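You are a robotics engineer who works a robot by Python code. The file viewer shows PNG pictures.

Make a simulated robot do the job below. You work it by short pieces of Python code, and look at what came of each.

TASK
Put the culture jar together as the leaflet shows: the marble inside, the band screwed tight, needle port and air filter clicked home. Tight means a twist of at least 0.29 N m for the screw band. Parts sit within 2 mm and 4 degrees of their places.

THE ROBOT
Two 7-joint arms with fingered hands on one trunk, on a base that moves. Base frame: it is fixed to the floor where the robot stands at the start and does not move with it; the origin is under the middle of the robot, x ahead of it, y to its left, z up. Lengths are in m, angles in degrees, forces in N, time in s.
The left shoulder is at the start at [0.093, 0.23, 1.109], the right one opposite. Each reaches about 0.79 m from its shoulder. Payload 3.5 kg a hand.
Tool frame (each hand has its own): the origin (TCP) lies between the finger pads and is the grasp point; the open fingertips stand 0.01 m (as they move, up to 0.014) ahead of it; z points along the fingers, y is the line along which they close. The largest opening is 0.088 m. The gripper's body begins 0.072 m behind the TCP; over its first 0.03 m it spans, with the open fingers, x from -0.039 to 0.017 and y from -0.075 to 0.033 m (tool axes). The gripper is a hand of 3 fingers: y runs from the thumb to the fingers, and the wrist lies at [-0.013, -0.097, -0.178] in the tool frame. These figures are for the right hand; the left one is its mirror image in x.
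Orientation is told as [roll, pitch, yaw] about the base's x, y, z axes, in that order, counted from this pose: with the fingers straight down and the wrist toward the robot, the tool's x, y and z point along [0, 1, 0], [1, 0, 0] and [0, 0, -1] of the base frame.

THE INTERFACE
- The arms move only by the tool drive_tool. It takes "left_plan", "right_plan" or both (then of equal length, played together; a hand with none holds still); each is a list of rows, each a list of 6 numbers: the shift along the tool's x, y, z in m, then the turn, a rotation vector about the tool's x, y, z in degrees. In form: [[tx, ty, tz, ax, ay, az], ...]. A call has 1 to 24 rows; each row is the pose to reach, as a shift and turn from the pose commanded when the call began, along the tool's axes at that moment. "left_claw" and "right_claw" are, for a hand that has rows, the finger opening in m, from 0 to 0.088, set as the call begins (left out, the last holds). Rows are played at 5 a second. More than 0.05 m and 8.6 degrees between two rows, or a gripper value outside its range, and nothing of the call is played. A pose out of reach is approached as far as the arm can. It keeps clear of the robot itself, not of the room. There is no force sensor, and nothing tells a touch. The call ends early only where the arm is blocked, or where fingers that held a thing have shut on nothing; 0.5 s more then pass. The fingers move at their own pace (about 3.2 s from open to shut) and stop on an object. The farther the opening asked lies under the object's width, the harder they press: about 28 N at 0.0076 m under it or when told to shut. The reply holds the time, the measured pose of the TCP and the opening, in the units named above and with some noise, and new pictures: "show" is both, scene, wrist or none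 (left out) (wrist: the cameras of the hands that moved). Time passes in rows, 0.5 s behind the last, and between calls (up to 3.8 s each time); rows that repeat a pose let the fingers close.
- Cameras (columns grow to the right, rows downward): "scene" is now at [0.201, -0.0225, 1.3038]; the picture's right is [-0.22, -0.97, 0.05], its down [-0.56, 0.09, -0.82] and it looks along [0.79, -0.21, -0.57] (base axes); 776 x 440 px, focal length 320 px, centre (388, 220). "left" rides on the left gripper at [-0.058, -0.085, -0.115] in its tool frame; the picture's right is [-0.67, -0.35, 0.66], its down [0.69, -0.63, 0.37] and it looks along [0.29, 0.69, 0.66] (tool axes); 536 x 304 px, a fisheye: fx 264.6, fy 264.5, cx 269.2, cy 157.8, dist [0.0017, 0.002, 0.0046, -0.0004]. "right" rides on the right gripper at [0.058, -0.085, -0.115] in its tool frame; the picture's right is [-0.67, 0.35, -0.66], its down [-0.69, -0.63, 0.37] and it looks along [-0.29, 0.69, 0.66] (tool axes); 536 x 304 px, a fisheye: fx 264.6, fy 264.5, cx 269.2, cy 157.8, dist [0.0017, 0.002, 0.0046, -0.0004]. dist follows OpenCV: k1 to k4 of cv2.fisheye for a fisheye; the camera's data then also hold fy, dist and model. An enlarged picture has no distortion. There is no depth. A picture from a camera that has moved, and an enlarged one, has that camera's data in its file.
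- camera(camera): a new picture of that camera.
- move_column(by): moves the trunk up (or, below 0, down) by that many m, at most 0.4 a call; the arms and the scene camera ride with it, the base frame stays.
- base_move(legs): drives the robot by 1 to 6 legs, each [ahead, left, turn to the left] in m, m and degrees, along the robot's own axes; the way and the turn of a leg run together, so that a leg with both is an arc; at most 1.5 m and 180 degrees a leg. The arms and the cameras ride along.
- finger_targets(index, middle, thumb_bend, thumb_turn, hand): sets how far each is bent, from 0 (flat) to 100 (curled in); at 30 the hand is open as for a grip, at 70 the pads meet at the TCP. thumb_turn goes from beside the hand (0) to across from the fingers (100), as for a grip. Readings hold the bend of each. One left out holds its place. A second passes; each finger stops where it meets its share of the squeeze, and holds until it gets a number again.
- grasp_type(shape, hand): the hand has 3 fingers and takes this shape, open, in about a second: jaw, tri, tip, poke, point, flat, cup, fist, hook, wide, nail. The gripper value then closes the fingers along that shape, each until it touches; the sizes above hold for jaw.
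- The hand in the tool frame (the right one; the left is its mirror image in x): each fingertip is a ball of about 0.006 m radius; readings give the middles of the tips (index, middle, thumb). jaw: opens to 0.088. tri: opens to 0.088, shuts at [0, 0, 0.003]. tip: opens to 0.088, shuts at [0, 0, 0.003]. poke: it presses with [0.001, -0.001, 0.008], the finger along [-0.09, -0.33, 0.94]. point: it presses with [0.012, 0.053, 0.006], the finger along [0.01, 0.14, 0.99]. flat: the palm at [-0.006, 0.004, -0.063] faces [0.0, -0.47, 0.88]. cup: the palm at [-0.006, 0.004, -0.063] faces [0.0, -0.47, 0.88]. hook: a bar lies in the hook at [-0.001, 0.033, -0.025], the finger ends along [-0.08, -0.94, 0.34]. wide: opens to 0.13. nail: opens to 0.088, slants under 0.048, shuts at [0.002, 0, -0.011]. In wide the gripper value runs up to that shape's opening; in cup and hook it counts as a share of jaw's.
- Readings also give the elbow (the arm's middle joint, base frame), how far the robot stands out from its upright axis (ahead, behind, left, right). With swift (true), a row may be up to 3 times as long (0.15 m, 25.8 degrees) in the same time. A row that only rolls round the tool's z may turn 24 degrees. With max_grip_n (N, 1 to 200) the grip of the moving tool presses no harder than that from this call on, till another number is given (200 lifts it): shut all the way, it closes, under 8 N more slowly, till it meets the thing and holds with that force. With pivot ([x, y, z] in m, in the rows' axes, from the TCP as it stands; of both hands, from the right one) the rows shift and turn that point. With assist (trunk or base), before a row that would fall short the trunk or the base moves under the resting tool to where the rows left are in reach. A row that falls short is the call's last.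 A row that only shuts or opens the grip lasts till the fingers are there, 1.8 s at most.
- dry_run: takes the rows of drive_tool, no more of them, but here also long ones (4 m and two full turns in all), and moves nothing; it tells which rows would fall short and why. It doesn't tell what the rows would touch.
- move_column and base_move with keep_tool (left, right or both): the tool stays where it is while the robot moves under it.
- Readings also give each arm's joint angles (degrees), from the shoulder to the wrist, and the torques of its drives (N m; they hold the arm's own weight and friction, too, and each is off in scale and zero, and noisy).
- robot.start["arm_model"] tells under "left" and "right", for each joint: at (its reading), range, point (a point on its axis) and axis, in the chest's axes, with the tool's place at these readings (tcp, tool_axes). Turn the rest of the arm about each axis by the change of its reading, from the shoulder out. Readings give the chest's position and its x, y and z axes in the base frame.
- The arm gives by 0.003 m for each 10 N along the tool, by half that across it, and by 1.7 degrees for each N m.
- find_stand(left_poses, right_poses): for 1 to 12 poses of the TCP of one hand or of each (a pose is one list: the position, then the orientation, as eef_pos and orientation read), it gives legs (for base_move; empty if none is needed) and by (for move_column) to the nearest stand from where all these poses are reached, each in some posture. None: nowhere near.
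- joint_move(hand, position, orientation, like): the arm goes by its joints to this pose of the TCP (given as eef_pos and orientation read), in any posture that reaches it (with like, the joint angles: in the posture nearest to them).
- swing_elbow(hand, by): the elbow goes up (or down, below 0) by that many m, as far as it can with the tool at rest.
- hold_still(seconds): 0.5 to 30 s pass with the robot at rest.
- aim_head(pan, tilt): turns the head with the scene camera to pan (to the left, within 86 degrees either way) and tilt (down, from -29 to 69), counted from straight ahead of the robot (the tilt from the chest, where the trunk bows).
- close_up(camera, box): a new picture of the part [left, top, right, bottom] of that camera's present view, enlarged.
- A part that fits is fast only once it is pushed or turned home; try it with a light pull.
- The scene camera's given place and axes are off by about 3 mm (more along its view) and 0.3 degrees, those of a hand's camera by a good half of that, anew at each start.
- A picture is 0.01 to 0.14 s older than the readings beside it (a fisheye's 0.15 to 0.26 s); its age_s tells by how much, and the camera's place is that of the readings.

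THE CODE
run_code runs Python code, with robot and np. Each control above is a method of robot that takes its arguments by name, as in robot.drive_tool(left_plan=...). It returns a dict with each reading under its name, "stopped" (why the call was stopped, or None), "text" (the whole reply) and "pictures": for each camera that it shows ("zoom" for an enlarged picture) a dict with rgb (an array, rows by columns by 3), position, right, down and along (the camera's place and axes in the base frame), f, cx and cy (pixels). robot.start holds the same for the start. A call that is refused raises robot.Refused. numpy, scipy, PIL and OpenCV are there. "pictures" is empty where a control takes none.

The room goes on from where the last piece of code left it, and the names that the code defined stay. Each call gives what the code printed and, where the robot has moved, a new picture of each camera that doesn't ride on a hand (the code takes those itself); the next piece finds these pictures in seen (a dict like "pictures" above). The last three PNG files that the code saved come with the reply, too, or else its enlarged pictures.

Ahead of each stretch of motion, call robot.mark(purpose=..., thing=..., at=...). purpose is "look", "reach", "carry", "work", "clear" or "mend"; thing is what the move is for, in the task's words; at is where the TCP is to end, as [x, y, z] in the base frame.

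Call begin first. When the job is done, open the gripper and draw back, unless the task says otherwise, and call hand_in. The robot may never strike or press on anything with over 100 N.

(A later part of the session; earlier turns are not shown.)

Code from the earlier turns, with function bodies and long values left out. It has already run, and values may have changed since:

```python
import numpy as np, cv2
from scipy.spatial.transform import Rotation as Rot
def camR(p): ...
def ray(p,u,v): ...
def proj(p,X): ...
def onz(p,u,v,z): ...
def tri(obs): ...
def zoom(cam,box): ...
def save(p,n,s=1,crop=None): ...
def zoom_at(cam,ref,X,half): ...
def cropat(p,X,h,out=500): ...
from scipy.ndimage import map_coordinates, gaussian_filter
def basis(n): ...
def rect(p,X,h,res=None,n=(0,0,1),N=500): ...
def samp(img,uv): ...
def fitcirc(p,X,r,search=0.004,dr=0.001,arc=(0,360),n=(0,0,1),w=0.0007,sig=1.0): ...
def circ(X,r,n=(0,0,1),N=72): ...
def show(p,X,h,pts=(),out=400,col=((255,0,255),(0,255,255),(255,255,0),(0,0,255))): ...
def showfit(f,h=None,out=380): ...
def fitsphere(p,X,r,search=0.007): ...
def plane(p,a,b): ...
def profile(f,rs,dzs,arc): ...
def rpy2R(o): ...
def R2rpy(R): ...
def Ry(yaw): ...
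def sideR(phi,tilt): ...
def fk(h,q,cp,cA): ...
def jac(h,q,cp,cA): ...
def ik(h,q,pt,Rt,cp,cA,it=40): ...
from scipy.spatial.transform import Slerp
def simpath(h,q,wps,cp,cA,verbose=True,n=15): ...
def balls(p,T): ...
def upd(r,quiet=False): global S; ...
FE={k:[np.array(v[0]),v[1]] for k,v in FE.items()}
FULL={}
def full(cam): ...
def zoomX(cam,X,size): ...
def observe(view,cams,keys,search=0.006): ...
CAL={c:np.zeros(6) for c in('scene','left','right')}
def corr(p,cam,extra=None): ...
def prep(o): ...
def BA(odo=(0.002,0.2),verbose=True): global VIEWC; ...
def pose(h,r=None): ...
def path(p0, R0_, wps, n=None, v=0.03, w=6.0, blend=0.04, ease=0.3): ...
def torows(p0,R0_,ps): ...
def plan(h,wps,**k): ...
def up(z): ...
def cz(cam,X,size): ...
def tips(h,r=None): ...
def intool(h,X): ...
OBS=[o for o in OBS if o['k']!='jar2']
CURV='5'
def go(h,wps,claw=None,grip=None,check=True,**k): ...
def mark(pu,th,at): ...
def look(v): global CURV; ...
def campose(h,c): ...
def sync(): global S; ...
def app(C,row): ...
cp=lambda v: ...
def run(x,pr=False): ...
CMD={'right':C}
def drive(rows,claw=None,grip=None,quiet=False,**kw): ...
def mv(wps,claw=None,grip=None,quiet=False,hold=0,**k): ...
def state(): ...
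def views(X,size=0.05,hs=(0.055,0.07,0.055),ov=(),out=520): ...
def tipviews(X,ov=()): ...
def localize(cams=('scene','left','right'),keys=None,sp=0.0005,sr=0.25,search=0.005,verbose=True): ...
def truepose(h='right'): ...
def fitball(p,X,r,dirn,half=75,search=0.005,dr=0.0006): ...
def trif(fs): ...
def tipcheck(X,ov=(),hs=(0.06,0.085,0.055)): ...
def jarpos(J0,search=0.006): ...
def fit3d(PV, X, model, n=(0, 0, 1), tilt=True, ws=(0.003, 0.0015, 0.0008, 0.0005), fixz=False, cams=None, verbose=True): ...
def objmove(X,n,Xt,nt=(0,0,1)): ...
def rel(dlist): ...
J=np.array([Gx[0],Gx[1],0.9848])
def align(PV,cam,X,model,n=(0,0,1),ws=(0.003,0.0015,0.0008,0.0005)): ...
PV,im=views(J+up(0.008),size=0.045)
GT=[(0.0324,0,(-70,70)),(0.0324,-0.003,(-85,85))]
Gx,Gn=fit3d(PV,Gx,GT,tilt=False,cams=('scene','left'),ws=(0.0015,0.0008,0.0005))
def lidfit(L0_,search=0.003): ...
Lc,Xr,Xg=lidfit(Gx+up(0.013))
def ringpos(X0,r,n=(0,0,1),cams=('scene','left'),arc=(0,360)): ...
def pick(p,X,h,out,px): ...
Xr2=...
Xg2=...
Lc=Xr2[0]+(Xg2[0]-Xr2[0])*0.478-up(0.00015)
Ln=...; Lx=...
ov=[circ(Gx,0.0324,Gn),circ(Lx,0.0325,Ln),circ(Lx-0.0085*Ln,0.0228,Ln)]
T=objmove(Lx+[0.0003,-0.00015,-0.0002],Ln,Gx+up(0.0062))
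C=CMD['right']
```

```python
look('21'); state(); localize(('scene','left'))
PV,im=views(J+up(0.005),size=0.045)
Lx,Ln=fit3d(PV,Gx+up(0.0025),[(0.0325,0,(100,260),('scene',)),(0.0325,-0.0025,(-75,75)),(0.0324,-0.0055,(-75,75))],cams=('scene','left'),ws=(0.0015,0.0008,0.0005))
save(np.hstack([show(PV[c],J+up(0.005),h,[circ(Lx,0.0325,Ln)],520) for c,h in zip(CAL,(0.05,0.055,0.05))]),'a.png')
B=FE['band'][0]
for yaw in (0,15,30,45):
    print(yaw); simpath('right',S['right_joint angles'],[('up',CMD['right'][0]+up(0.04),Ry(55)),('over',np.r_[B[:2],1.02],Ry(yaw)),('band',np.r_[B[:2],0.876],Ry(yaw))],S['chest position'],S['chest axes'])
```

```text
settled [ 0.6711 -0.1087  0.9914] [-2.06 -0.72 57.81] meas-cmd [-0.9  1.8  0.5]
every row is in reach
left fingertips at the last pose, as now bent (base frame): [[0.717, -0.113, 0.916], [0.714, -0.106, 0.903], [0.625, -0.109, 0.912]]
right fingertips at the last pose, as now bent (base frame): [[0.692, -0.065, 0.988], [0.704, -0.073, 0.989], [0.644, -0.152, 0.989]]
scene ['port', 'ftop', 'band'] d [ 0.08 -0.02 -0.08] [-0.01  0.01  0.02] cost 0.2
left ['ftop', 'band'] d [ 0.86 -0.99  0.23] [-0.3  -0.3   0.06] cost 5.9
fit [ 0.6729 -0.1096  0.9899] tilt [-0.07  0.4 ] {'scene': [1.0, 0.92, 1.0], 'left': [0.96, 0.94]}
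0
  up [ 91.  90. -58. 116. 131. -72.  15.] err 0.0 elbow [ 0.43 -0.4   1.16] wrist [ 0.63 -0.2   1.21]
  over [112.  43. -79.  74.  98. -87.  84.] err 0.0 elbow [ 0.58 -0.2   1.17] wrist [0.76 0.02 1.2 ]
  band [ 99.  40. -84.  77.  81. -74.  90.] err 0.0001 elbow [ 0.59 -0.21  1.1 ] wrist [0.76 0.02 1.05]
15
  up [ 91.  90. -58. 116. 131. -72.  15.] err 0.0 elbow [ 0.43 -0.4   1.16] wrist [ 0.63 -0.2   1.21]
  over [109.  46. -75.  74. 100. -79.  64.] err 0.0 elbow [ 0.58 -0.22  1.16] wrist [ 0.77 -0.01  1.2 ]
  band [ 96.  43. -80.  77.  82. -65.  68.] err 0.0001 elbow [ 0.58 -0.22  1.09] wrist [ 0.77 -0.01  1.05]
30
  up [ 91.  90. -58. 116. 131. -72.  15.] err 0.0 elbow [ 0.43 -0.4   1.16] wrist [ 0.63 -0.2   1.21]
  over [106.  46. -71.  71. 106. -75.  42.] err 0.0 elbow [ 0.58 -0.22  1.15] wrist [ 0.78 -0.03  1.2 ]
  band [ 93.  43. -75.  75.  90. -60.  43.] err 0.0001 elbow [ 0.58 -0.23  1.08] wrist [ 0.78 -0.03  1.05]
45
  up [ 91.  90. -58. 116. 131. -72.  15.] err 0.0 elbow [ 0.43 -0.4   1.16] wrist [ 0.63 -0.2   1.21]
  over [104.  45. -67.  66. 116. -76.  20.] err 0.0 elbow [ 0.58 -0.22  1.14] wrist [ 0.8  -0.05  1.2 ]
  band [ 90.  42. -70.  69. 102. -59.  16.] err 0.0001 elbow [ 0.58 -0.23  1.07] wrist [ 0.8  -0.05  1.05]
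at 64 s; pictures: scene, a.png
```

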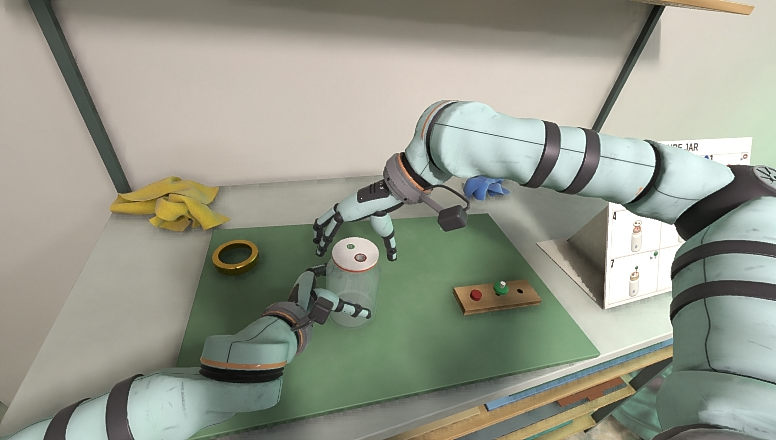

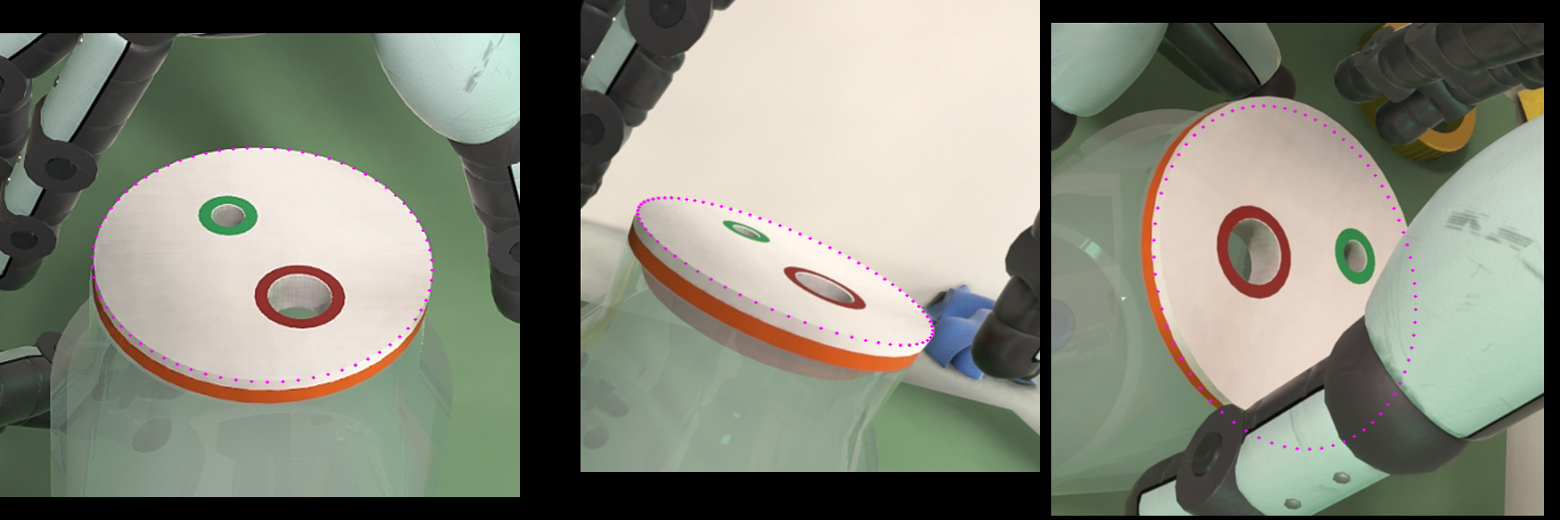

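```python
RB=Ry(10)@Rot.from_euler('x',-0.6,degrees=True).as_matrix(); OFF=np.array([-0.0017,0.0006,0.001])
GB=np.array([B[0],B[1],0.8738])-RB@np.array([-0.001,-0.0002,0])-OFF
C=CMD['right']; mark('reach','screw band',GB)
r=mv([(C[0]+up(0.04),Ry(56)),(np.r_[GB[:2]-[0.01,0.008],1.02],RB),(GB+up(0.03),RB)],blend=0.035,n=17,claw=0.088,hold=1)
```

```text
t 68.3 stopped: None
left [0.6714, -0.1071, 0.9136] [-63.3, 0.0, -0.1] w 0.0797 q [73.7, 19.2, -66.1, 103.3, 26.7, -60.5, 147.4] elb [0.5592, 0.3452, 0.9496] 
   tips [[-0.0044, 0.0438, 0.004], [0.0089, 0.0425, 0.004], [0.0004, -0.0486, 0.0016]] tau [12.4, 1.29, 5.95, 2.13, -0.46, 0.24, 0.02]
right [0.86, 0.0304, 0.9028] [-0.2, -0.5, 10.1] w 0.0871 q [98.4, 43.4, -79.3, 80.0, 83.0, -71.4, 76.5] elb [0.5832, -0.2235, 1.1064] 
   tips [[0.0045, 0.0477, 0.0038], [-0.0093, 0.0498, 0.0038], [-0.0001, -0.0511, 0.0006]] tau [18.41, 5.71, 5.95, -0.59, -0.39, 0.14, 0.03]
{"right joints allow a turn about the tool's z of": [80.0, -80.0]}
  cmd [0.8611 0.0304 0.9028] [ 0.  -0.6 10. ] meas-cmd [-1.1  0.  -0. ] [-0.21  0.06  0.1 ]
at 68 s; pictures: scene
```

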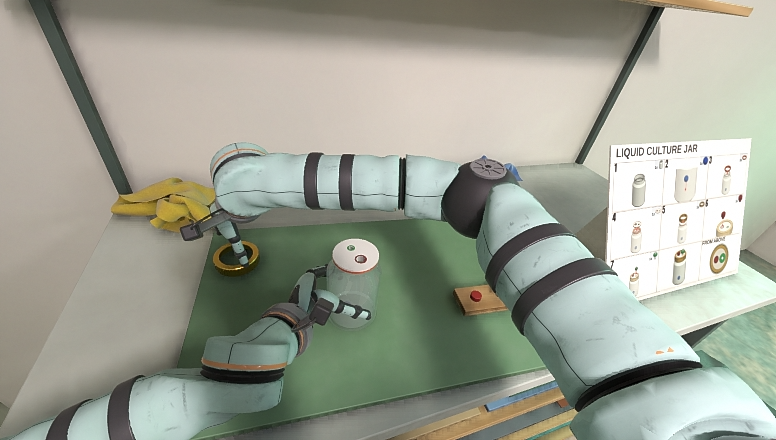

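```python
look('22'); state(); localize(('scene','left'),keys=['port','ftop'])
PV,im=views(B+up(0.008),hs=(0.065,0.085,0.06),ov=[circ(B,0.0279)]); save(im,'a.png')
align(PV,'right',B,[(0.0279,0,(-200,30)),(0.0373,-0.0175,(-80,15))])
tp=truepose(); print('true',tp[0],R2rpy(tp[1]).round(2),'true-cmd',((tp[0]-CMD['right'][0])*1e3).round(1),'band in tool',tp[1].T@(B-tp[0]))
save(np.hstack([FULL['left']['rgb'],FULL['right']['rgb']]),'b.png',1.4)
```

```text
settled [0.8592 0.0316 0.903 ] [-0.24 -0.53 10.14] meas-cmd [-1.9  1.2  0.2]
every row is in reach
left fingertips at the last pose, as now bent (base frame): [[0.717, -0.113, 0.916], [0.714, -0.106, 0.903], [0.624, -0.108, 0.911]]
right fingertips at the last pose, as now bent (base frame): [[0.906, 0.044, 0.9], [0.91, 0.031, 0.9], [0.809, 0.022, 0.901]]
scene ['port'] d [ 0.01  0.01 -0.  ] [ 0. -0.  0.] cost 0.0
left ['ftop'] d [0.47 0.18 0.62] [-0.31 -0.03  0.24] cost 1.2
fit [0.8608 0.0296 0.8781] tilt [0. 0.] {'right': [1.0, 0.94]}
right shift [-1.47  0.32  2.73]
true [0.8577 0.0319 0.9058] [-0.24 -0.53 10.14] true-cmd [-3.4  1.6  3. ] band in tool [-0.0021  0.001   0.0249]
at 68 s; pictures: scene, a.png, b.png
```

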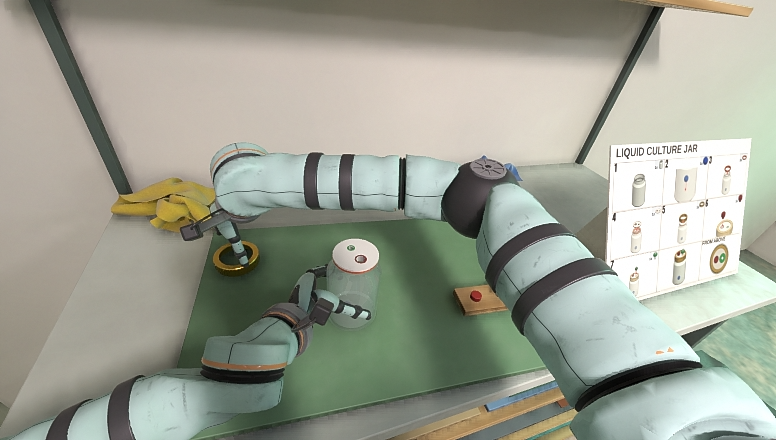

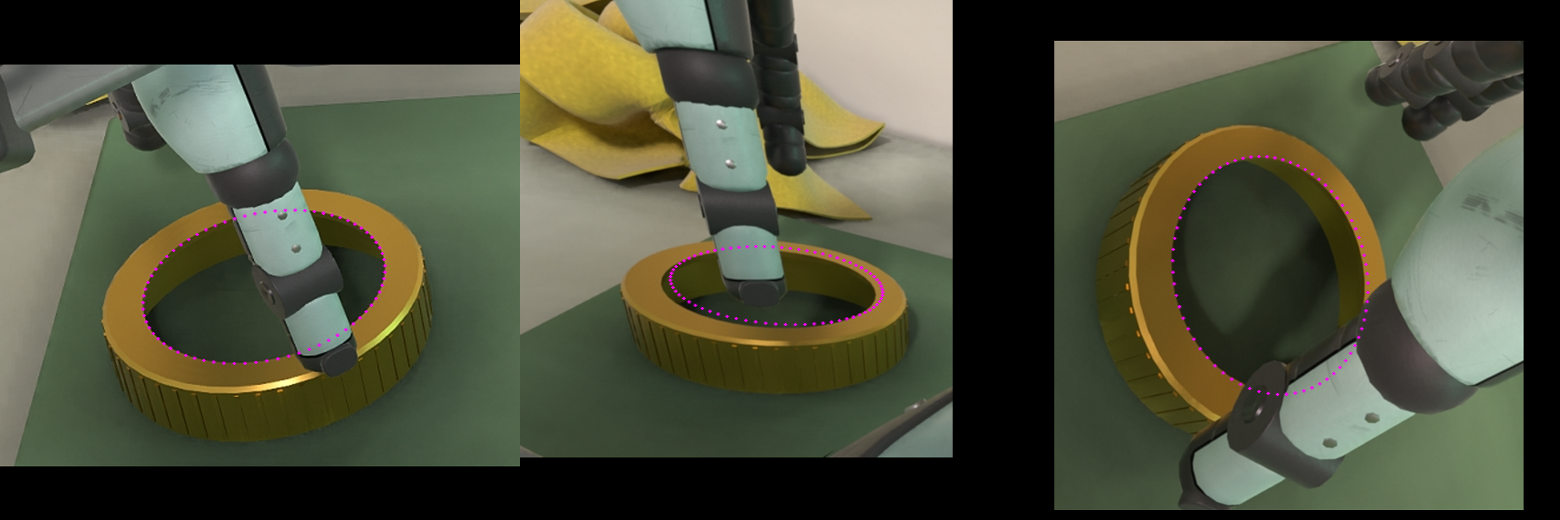

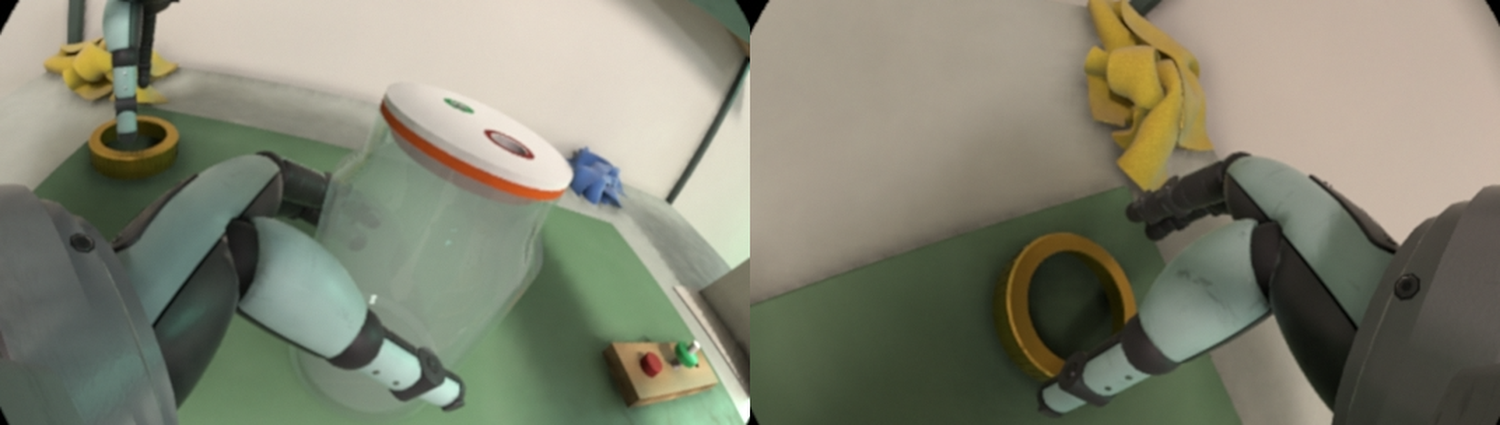

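```python
r=drive(rel([[0.0003,-0.0002,-0.006],[0.0006,-0.0005,-0.016],[0.001,-0.0007,-0.025],[0.001,-0.0007,-0.030],[0.001,-0.0007,-0.031]]),quiet=True)
r=drive([[0]*6]*2,claw=0.0,grip=12)
```

```text
cmd [0.8621 0.0297 0.8718] [ 0.  -0.6 10. ] meas-cmd [-1.4  1.  -1.2] [-0.21  0.06  0.4 ] 
t 71.5 stopped: None
left [0.6735, -0.1062, 0.9126] [-63.3, 0.0, -0.1] w 0.0796 q [73.8, 19.3, -66.0, 103.5, 26.8, -60.7, 147.5] elb [0.5598, 0.343, 0.9506] 
   tips [[-0.0044, 0.0438, 0.004], [0.0089, 0.0425, 0.004], [0.0001, -0.0482, 0.0019]] tau [12.91, 0.76, 6.15, 2.3, -0.35, 0.23, 0.12]
right [0.8606, 0.0305, 0.8709] [-0.1, -0.6, 10.4] w 0.0728 q [96.6, 42.3, -81.5, 79.1, 79.5, -67.6, 76.9] elb [0.5856, -0.2217, 1.0963] 
   tips [[0.0049, 0.0415, 0.0052], [-0.0102, 0.038, 0.0026], [0.0009, -0.0421, 0.0031]] tau [17.42, 5.0, 5.54, -0.83, -0.26, 0.1, 0.02]
{"right joints allow a turn about the tool's z of": [70.0, -80.0]}
  cmd [0.8621 0.0297 0.8718] [ 0.  -0.6 10. ] meas-cmd [-1.5  0.8 -0.9] [-0.1  -0.02  0.4 ]
at 71 s; pictures: scene
```

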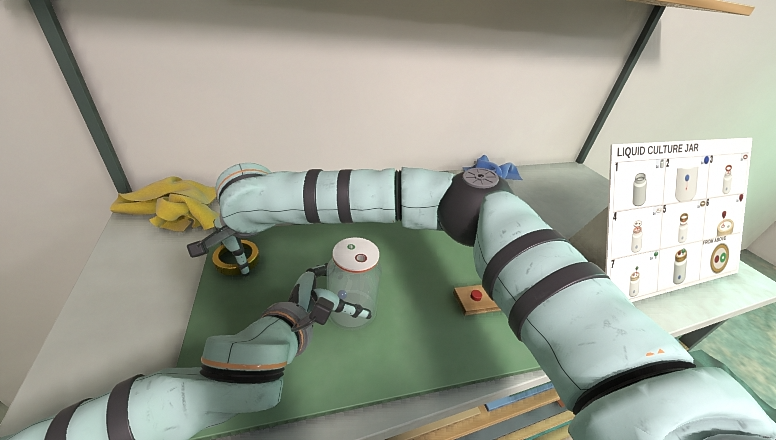

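```python
look('23'); state(); VL=VIEWC['left16'].copy(); VIEWC['left23']=VL
PV,im=views(B,hs=(0.06,0.075,0.06),ov=[circ(B,0.0279)]); save(im,'a.png')
print(FULL['left']['position'])
JT=np.array([0.6729,-0.1096,0.9903]); C=CMD['right']
def RT(y): return Ry(y)@Rot.from_euler('x',-0.6,degrees=True).as_matrix()
for y0,y1 in((110,-60),(105,-80)):
    wp=[(C[0]+up(0.14),RT(20)),(JT+up(0.04),RT(y0)),(JT-up(0.004),RT(y0))]+[(JT-up(0.004),RT(y)) for y in np.linspace(y0,y1,9)[1:]]
    print(robot.dry_run(right_plan=torows(*C,wp))['text'])
simpath('right',S['right_joint angles'],[('w',)+w for w in wp],S['chest position'],S['chest axes'])
```

```text
settled [0.8612 0.0299 0.8728] [-0.24 -0.59 10.2 ] meas-cmd [-0.9  0.2  1. ]
every row is in reach
left fingertips at the last pose, as now bent (base frame): [[0.717, -0.113, 0.916], [0.714, -0.106, 0.903], [0.625, -0.109, 0.912]]
right fingertips at the last pose, as now bent (base frame): [[0.9, 0.042, 0.867], [0.9, 0.027, 0.869], [0.819, 0.024, 0.868]]
[ 0.5874 -0.0277  1.0161]
every row is in reach
right fingertips at the last pose, as now bent (base frame): [[0.696, -0.142, 0.982], [0.682, -0.147, 0.984], [0.651, -0.072, 0.983]]
every row is in reach
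right fingertips at the last pose, as now bent (base frame): [[0.683, -0.148, 0.982], [0.668, -0.148, 0.984], [0.665, -0.067, 0.983]]
  w [107.  46. -74.  75. 100. -75.  57.] err 0.0002 elbow [ 0.58 -0.22  1.16] wrist [ 0.77 -0.02  1.19]
  w [  85.   74.  -48.   95.  163. -106.  -25.] err 0.0 elbow [ 0.49 -0.36  1.12] wrist [ 0.71 -0.2   1.21]
  w [ 81.  75. -51.  98. 158. -99. -31.] err 0.0 elbow [ 0.48 -0.37  1.11] wrist [ 0.71 -0.2   1.16]
  w [ 79.  82. -52. 108. 144. -79. -17.] err 0.0001 elbow [ 0.45 -0.39  1.12] wrist [ 0.67 -0.21  1.16]
  w [ 81.  88. -55. 118. 126. -66.   8.] err 0.0001 elbow [ 0.43 -0.4   1.14] wrist [ 0.63 -0.2   1.16]
  w [ 85.  91. -59. 126. 106. -66.  44.] err 0.0001 elbow [ 0.42 -0.4   1.15] wrist [ 0.6  -0.18  1.16]
  w [ 91.  88. -63. 131.  96. -81.  83.] err 0.0001 elbow [ 0.44 -0.39  1.16] wrist [ 0.58 -0.14  1.16]
  w [  99.   81.  -70.  133.  100. -102.  119.] err 0.0001 elbow [ 0.47 -0.37  1.17] wrist [ 0.57 -0.1   1.16]
  w [ 110.   74.  -81.  129.  113. -120.  152.] err 0.0001 elbow [ 0.5  -0.34  1.19] wrist [ 0.58 -0.07  1.16]
  w [ 132.   65. -108.  122.  124. -114.  172.] err 0.0002 elbow [ 0.5  -0.28  1.26] wrist [ 0.61 -0.03  1.16]
  w [ 153.   46. -138.  112.  140.  -93.  172.] err 0.0002 elbow [ 0.48 -0.18  1.33] wrist [ 0.64 -0.01  1.16]
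at 71 s; pictures: scene, a.png
```

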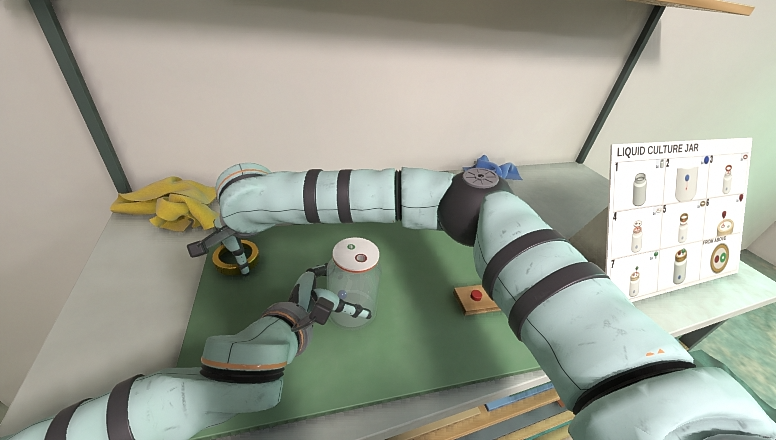

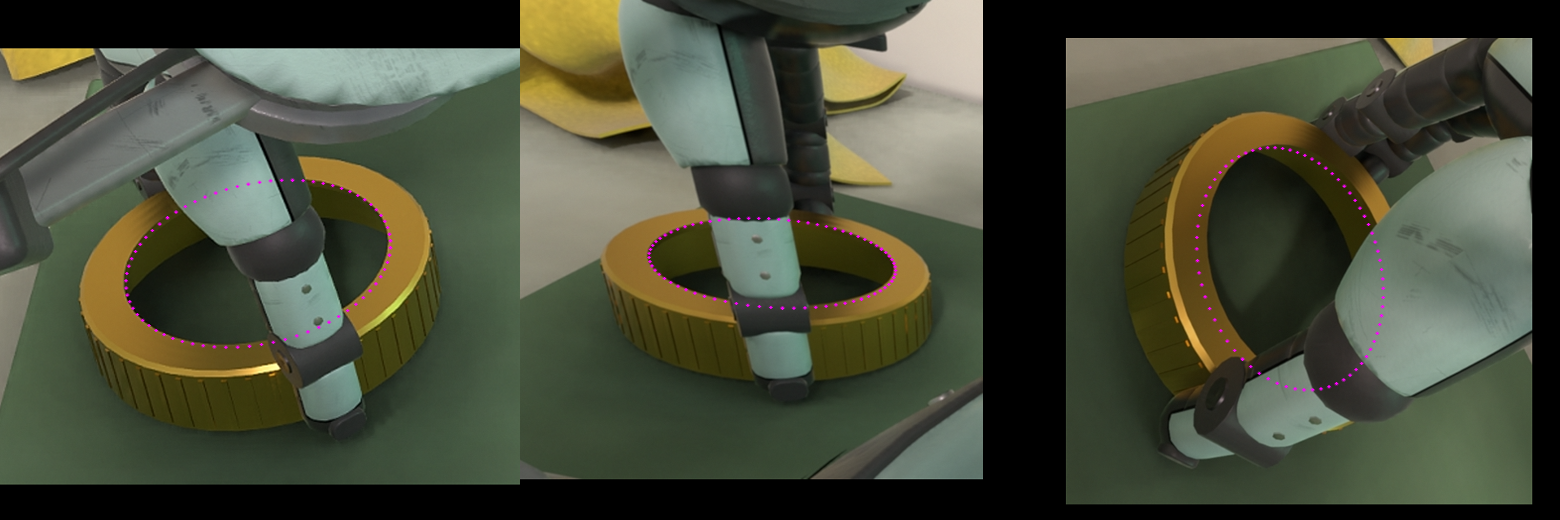

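```python
RJ=RT(100); T=JT+up(0.0165)-RJ@np.array([-0.0015,0.0,0])-np.array([-0.0012,0.0012,0.001])
mark('carry','screw band',JT)
r=mv([(C[0]+np.array([-0.015,-0.01,0.155]),RT(38)),(T+up(0.022),RJ),(T,RJ)],blend=0.06,n=22,hold=1,ease=0.25)
```

```text
t 76.2 stopped: None
left [0.6735, -0.1064, 0.9126] [-63.3, 0.0, 0.0] w 0.0821 q [73.6, 19.3, -66.1, 103.3, 26.5, -60.4, 147.4] elb [0.557, 0.3435, 0.9495] 
   tips [[-0.0044, 0.0438, 0.004], [0.0089, 0.0425, 0.004], [0.0001, -0.0482, 0.0019]] tau [12.87, 0.45, 6.0, 2.32, -0.32, 0.33, 0.04]
right [0.6704, -0.1125, 1.0052] [0.0, -0.6, 100.2] w 0.0734 q [81.5, 76.7, -48.9, 100.0, 157.2, -98.0, -25.4] elb [0.4737, -0.374, 1.121] 
   tips [[0.0043, 0.0411, 0.0035], [-0.0096, 0.0387, 0.0032], [-0.0002, -0.0416, 0.0025]] tau [12.57, 6.47, 5.8, -0.96, 0.32, 0.24, -0.03]
{"right joints allow a turn about the tool's z of": [190.0, -10.0]}
  cmd [ 0.6726 -0.1111  1.0058] [  0.   -0.6 100. ] meas-cmd [-2.2 -1.4 -0.6] [0.  0.  0.2]
at 76 s; pictures: scene
```

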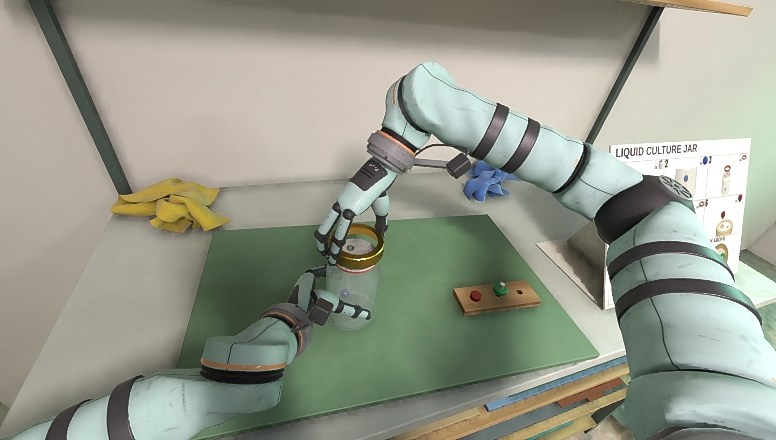

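```python
look('24'); state(); VIEWC['left24']=VL; print(FULL['left']['position'],FULL['scene']['position'])
tp=truepose(); Bh=tp[0]+tp[1]@np.array([-0.0015,0,-0.008])
PV,im=views(JT+up(0.01),size=0.05)
BAND=[(0.0279,0,(0,360),('scene','right')),(0.0373,-0.0175,(-80,80)),(0.0373,-0.0008,(-80,80))]
Bx,Bn=fit3d(PV,Bh,BAND,cams=('scene','left'))
LIDG=[(0.0325,-0.0025,(-75,75)),(0.0324,-0.0055,(-75,75))]
Lx,Ln=fit3d(PV,JT,LIDG,cams=('scene','left'),tilt=False,ws=(0.0015,0.0008,0.0005))
ov=[circ(Lx,0.0325,Ln),circ(Bx,0.0279,Bn),circ(Bx-0.0175*Bn,0.0373,Bn)]
save(np.hstack([show(PV[c],JT+up(0.01),h,ov,520) for c,h in zip(CAL,(0.055,0.06,0.055))]),'a.png'); save(show(PV['left'],JT+up(0.01),0.06,ov,1000),'b.png')
```

```text
settled [ 0.6695 -0.1111  1.0076] [ 0.17 -0.54 99.99] meas-cmd [-3.1 -0.1  1.8]
every row is in reach
left fingertips at the last pose, as now bent (base frame): [[0.717, -0.113, 0.916], [0.714, -0.106, 0.903], [0.625, -0.109, 0.912]]
right fingertips at the last pose, as now bent (base frame): [[0.659, -0.071, 1.002], [0.673, -0.07, 1.003], [0.678, -0.15, 1.002]]
[ 0.5873 -0.028   1.0162] [0.3823 0.0498 1.3013]
fit [ 0.6693 -0.1084  1.0188] tilt [-0.03  0.4 ] {'scene': [0.82, 0.83, 0.91], 'left': [0.46, 0.56]}
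fit [ 0.6729 -0.1095  0.9901] tilt [0. 0.] {'scene': [0.8, 0.88], 'left': [0.98, 1.0]}
at 76 s; pictures: scene, a.png, b.png
```

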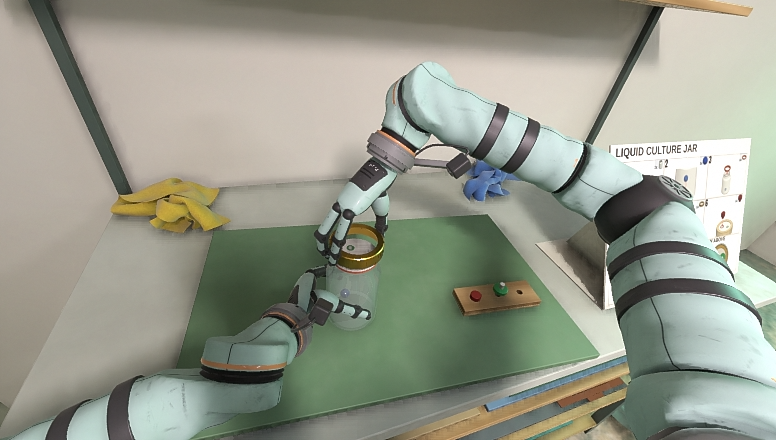

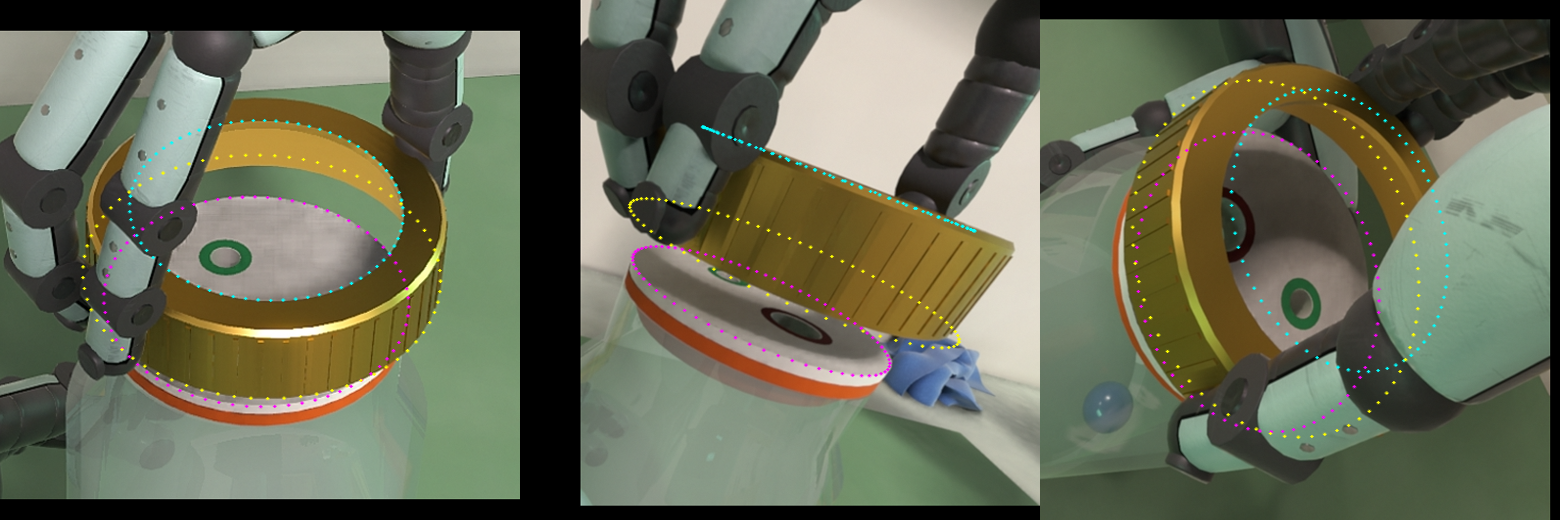

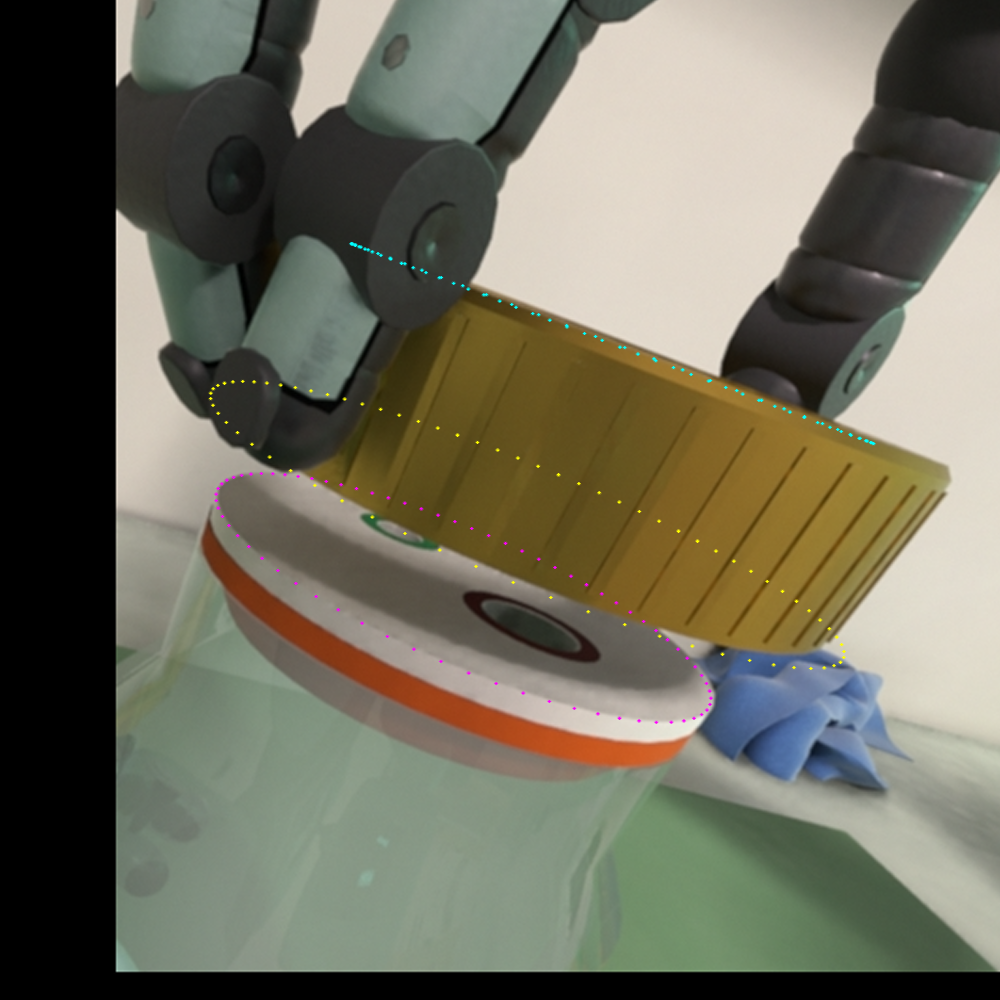

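```python
def scanprof(ps,X,n,rs,dzs,arc=(-88,88)):
    sc=np.zeros((len(rs),len(dzs))); a,b,n=basis(n)
    for p in ps:
        img=gaussian_filter(p['rgb'].astype(float),(0.8,0.8,0)); v=p['position']-X; th=np.arctan2(v[1],v[0])+np.radians(np.arange(arc[0],arc[1],2.)); U=np.cos(th)[:,None]*a+np.sin(th)[:,None]*b; Tn=np.cross(n,U)
        for i,r_ in enumerate(rs):
            for j,dz in enumerate(dzs):
                P=X+dz*n+U*r_; N=np.cross(Tn,P-p['position']); N/=np.linalg.norm(N,axis=1)[:,None]
                sc[i,j]+=np.mean(np.sqrt(np.linalg.norm(samp(img,proj(p,P+N*0.0002))-samp(img,proj(p,P-N*0.0002)),axis=1)))
    from scipy.ndimage import maximum_filter
    m=(sc==maximum_filter(sc,size=(7,7))); return sorted([(round(float(sc[i,j]),1),round(float(rs[i]*1e3),1),round(float(dzs[j]*1e3),1)) for i,j in zip(*np.nonzero(m))],reverse=True)[:4]
ps=[corr(o['f']['p'],o['cam'],VIEWC[o['view']]) for o in OBS if o['k']=='band' and o['view'] in('left10','scene10','left2','right2')]
print('bottom',scanprof(ps,B,(0,0,1),np.arange(.0355,.0385,.0001),np.arange(-.0195,-.0155,.0001)))
print('top',scanprof(ps,B,(0,0,1),np.arange(.0355,.0385,.0001),np.arange(-.002,.001,.0001)))
print('far top',scanprof(ps,B,(0,0,1),np.arange(.035,.0385,.0001),np.arange(-.002,.001,.0001),(100,260)))
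print('lip',scanprof(ps[:2],B,(0,0,1),np.arange(.0277,.0282,.0001),np.arange(-.004,-.0005,.0001),(120,240)))
print('inner bottom',scanprof(ps,B,(0,0,1),np.arange(.032,.037,.0001),np.arange(-.0178,-.0168,.0001),(140,220)))
fg=fitcirc(PV['scene'],Lx+[0.0134,0.0016,0.00015],0.0057,0.002,0.0003); print(fg['X'],fg['frac']); Xg=fg['X']
Y=fit3d(PV,Xg,[(0.00572,0,(0,360)),(0.0034,0,(0,360))],tilt=False,cams=('right',),ws=(0.0016,0.001,0.0005,0.0003))
fr=fitcirc(PV['right'],Xg,0.0057,0.004,0.0003); print(fr['X'],fr['r'],fr['frac'])
```

```text
bottom [(14.1, 37.1, -17.8), (14.1, 36.6, -18.4), (14.0, 36.2, -18.9), (7.7, 36.2, -16.0)]
top [(35.1, 37.0, -1.0), (20.9, 35.9, 0.0)]
far top [(23.2, 36.8, -0.6)]
lip [(10.2, 28.2, -0.6)]
inner bottom [(14.2, 34.1, -17.8), (3.2, 36.8, -17.4), (3.2, 36.3, -16.8)]
[ 0.6865 -0.1084  0.9903] 1.0
fit [ 0.6882 -0.1044  0.9844] tilt [0. 0.] {'right': [0.7, 0.71]}
[ 0.6831 -0.1091  0.9903] 0.00564323193193921 1.0
at 76 s; pictures: none, as the robot has not moved
```

```python
def shiftcam(cam,d):
    VIEWC[cam+CURV]=VIEWC.get(cam+CURV,np.zeros(6))+np.r_[camR(PV[cam]).T@d,0,0,0]; PV[cam]=corr(PV[cam],cam,VIEWC[cam+CURV])
def aim(cam,f,X):
    o,d=ray(f['p'],*f['uv']); v=X-o; s=v-d*(v@d); shiftcam(cam,s); print(cam,'aim shift',(s*1e3).round(2))
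aim('right',fr,Xg)
BAND=[(0.0279,0,(0,360),('scene','right')),(0.037,-0.0179,(-80,80)),(0.037,-0.001,(-80,80)),(0.036,0,(-80,80))]
for cams in (('scene','left'),('scene','right'),('left','right'),None):
    Bx,Bn=fit3d(PV,np.array([0.6698,-0.1085,1.0192]),BAND,cams=cams,ws=(0.0012,0.0008,0.0005,0.0004))
ov=[circ(Lx,0.0325,Ln),circ(Bx,0.0279,Bn),circ(Bx-0.0179*Bn,0.037,Bn),circ(Bx-0.001*Bn,0.037,Bn)]
save(np.hstack([show(PV[c],JT+up(0.01),h,ov,520) for c,h in zip(CAL,(0.05,0.06,0.05))]),'a.png'); save(show(PV['left'],JT+up(0.01),0.06,ov,1000),'b.png')
```

```text
right aim shift [ 2.96 -0.1   1.2 ]
fit [ 0.669  -0.1081  1.0194] tilt [-0.38  0.03] {'scene': [0.82, 0.91, 0.91, 0.81], 'left': [0.57, 0.39, 0.54]}
fit [ 0.6695 -0.1086  1.0186] tilt [-0.12  0.42] {'scene': [0.85, 0.89, 0.91, 0.8], 'right': [0.13, 0.48, 0.48, 0.48]}
fit [ 0.6704 -0.1085  1.0187] tilt [ 0.67 -0.35] {'left': [0.76, 0.44, 0.72], 'right': [0.23, 0.46, 0.43, 0.44]}
fit [ 0.669  -0.1082  1.0191] tilt [-0.06  0.28] {'scene': [0.86, 0.89, 0.85, 0.81], 'left': [0.39, 0.56, 0.52], 'right': [0.12, 0.54, 0.44, 0.44]}
at 76 s; pictures: a.png, b.png
```

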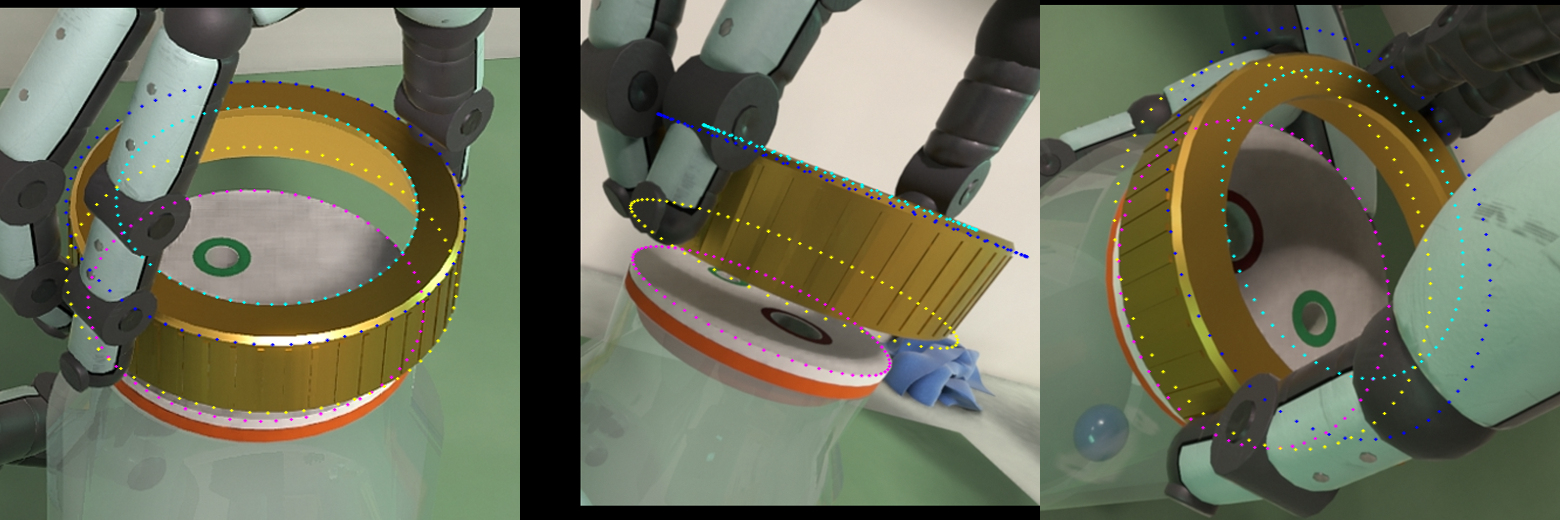

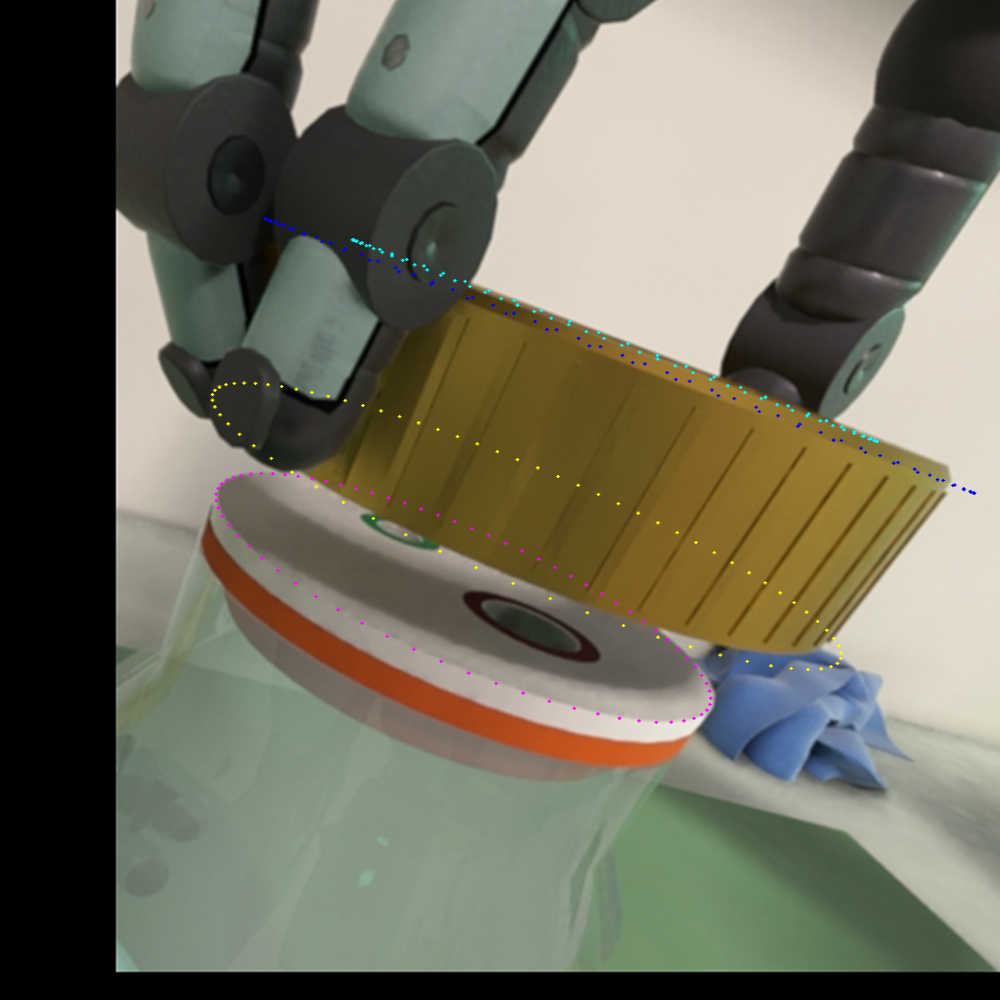

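```python
r=drive(rel([[0.0015,-0.0006,-0.0035],[0.003,-0.0012,-0.007],[0.003,-0.0012,-0.0076],[0.003,-0.0012,-0.0077]]),quiet=True)
```

```text
cmd [ 0.6756 -0.1123  0.9981] [  0.   -0.6 100. ] meas-cmd [-0.9  1.4  0.3] [0.1  0.02 0.2 ]
at 77 s; pictures: scene
```

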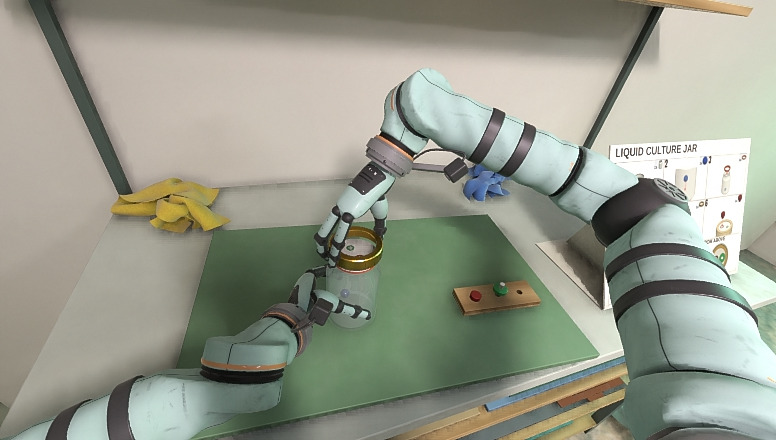

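```python
look('25'); state(); VIEWC['left25']=VL; print(FULL['left']['position'],FULL['scene']['position'])
PV,im=views(JT+up(0.008),size=0.05)
Lx,Ln=fit3d(PV,JT,LIDG,cams=('left',),tilt=False,fixz=True,ws=(0.0015,0.0008,0.0005))
fg=fitcirc(PV['scene'],Xg,0.0057,0.002,0.0003); print(fg['X'],fg['frac'],Xg); Xg=fg['X']
fr=fitcirc(PV['right'],Xg,0.0057,0.004,0.0003); print(fr['X'],fr['r'],fr['frac']); aim('right',fr,Xg)
for cams in (('scene','right'),('left','right'),None,('scene','left')):
    Bx,Bn=fit3d(PV,np.array([0.6729,-0.1095,1.0105]),BAND,cams=cams,ws=(0.002,0.0012,0.0008,0.0005,0.0004))
ov=[circ(Lx,0.0325,Ln),circ(Bx,0.0279,Bn),circ(Bx-0.0179*Bn,0.037,Bn),circ(Bx-0.001*Bn,0.037,Bn)]
save(np.hstack([show(PV[c],JT+up(0.008),h,ov,520) for c,h in zip(CAL,(0.05,0.06,0.05))]),'a.png'); save(show(PV['left'],JT+up(0.008),0.06,ov,1000),'b.png')
```

```text
settled [ 0.6747 -0.111   0.9986] [  0.1   -0.75 100.06] meas-cmd [-0.9  1.2  0.5]
every row is in reach
left fingertips at the last pose, as now bent (base frame): [[0.717, -0.113, 0.916], [0.714, -0.106, 0.903], [0.625, -0.109, 0.912]]
right fingertips at the last pose, as now bent (base frame): [[0.662, -0.072, 0.994], [0.676, -0.071, 0.995], [0.681, -0.152, 0.995]]
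[ 0.5873 -0.0279  1.0161] [0.3821 0.0498 1.3014]
fit [ 0.6721 -0.1088  0.9903] tilt [0. 0.] {'left': [0.84, 0.88]}
[ 0.6863 -0.1081  0.9903] 1.0 [ 0.6865 -0.1084  0.9903]
[ 0.6859 -0.1068  0.9903] 0.005696563432278679 1.0
right aim shift [ 0.58 -0.92 -0.48]
fit [ 0.6728 -0.1093  1.0117] tilt [ 0.81 -0.13] {'scene': [0.84, 0.87, 0.87, 0.81], 'right': [0.33, 0.52, 0.28, 0.26]}
fit [ 0.6738 -0.1089  1.0092] tilt [-0.59  0.08] {'left': [0.81, 0.59, 0.7], 'right': [0.22, 0.5, 0.37, 0.39]}
fit [ 0.6744 -0.1105  1.0099] tilt [0.71 0.22] {'scene': [0.83, 0.85, 0.91, 0.89], 'left': [0.52, 0.5, 0.19], 'right': [0.19, 0.48, 0.46, 0.35]}
fit [ 0.6749 -0.1109  1.0093] tilt [0.81 0.5 ] {'scene': [0.84, 0.85, 0.91, 0.91], 'left': [0.44, 0.65, 0.44]}
at 77 s; pictures: scene, a.png, b.png
```

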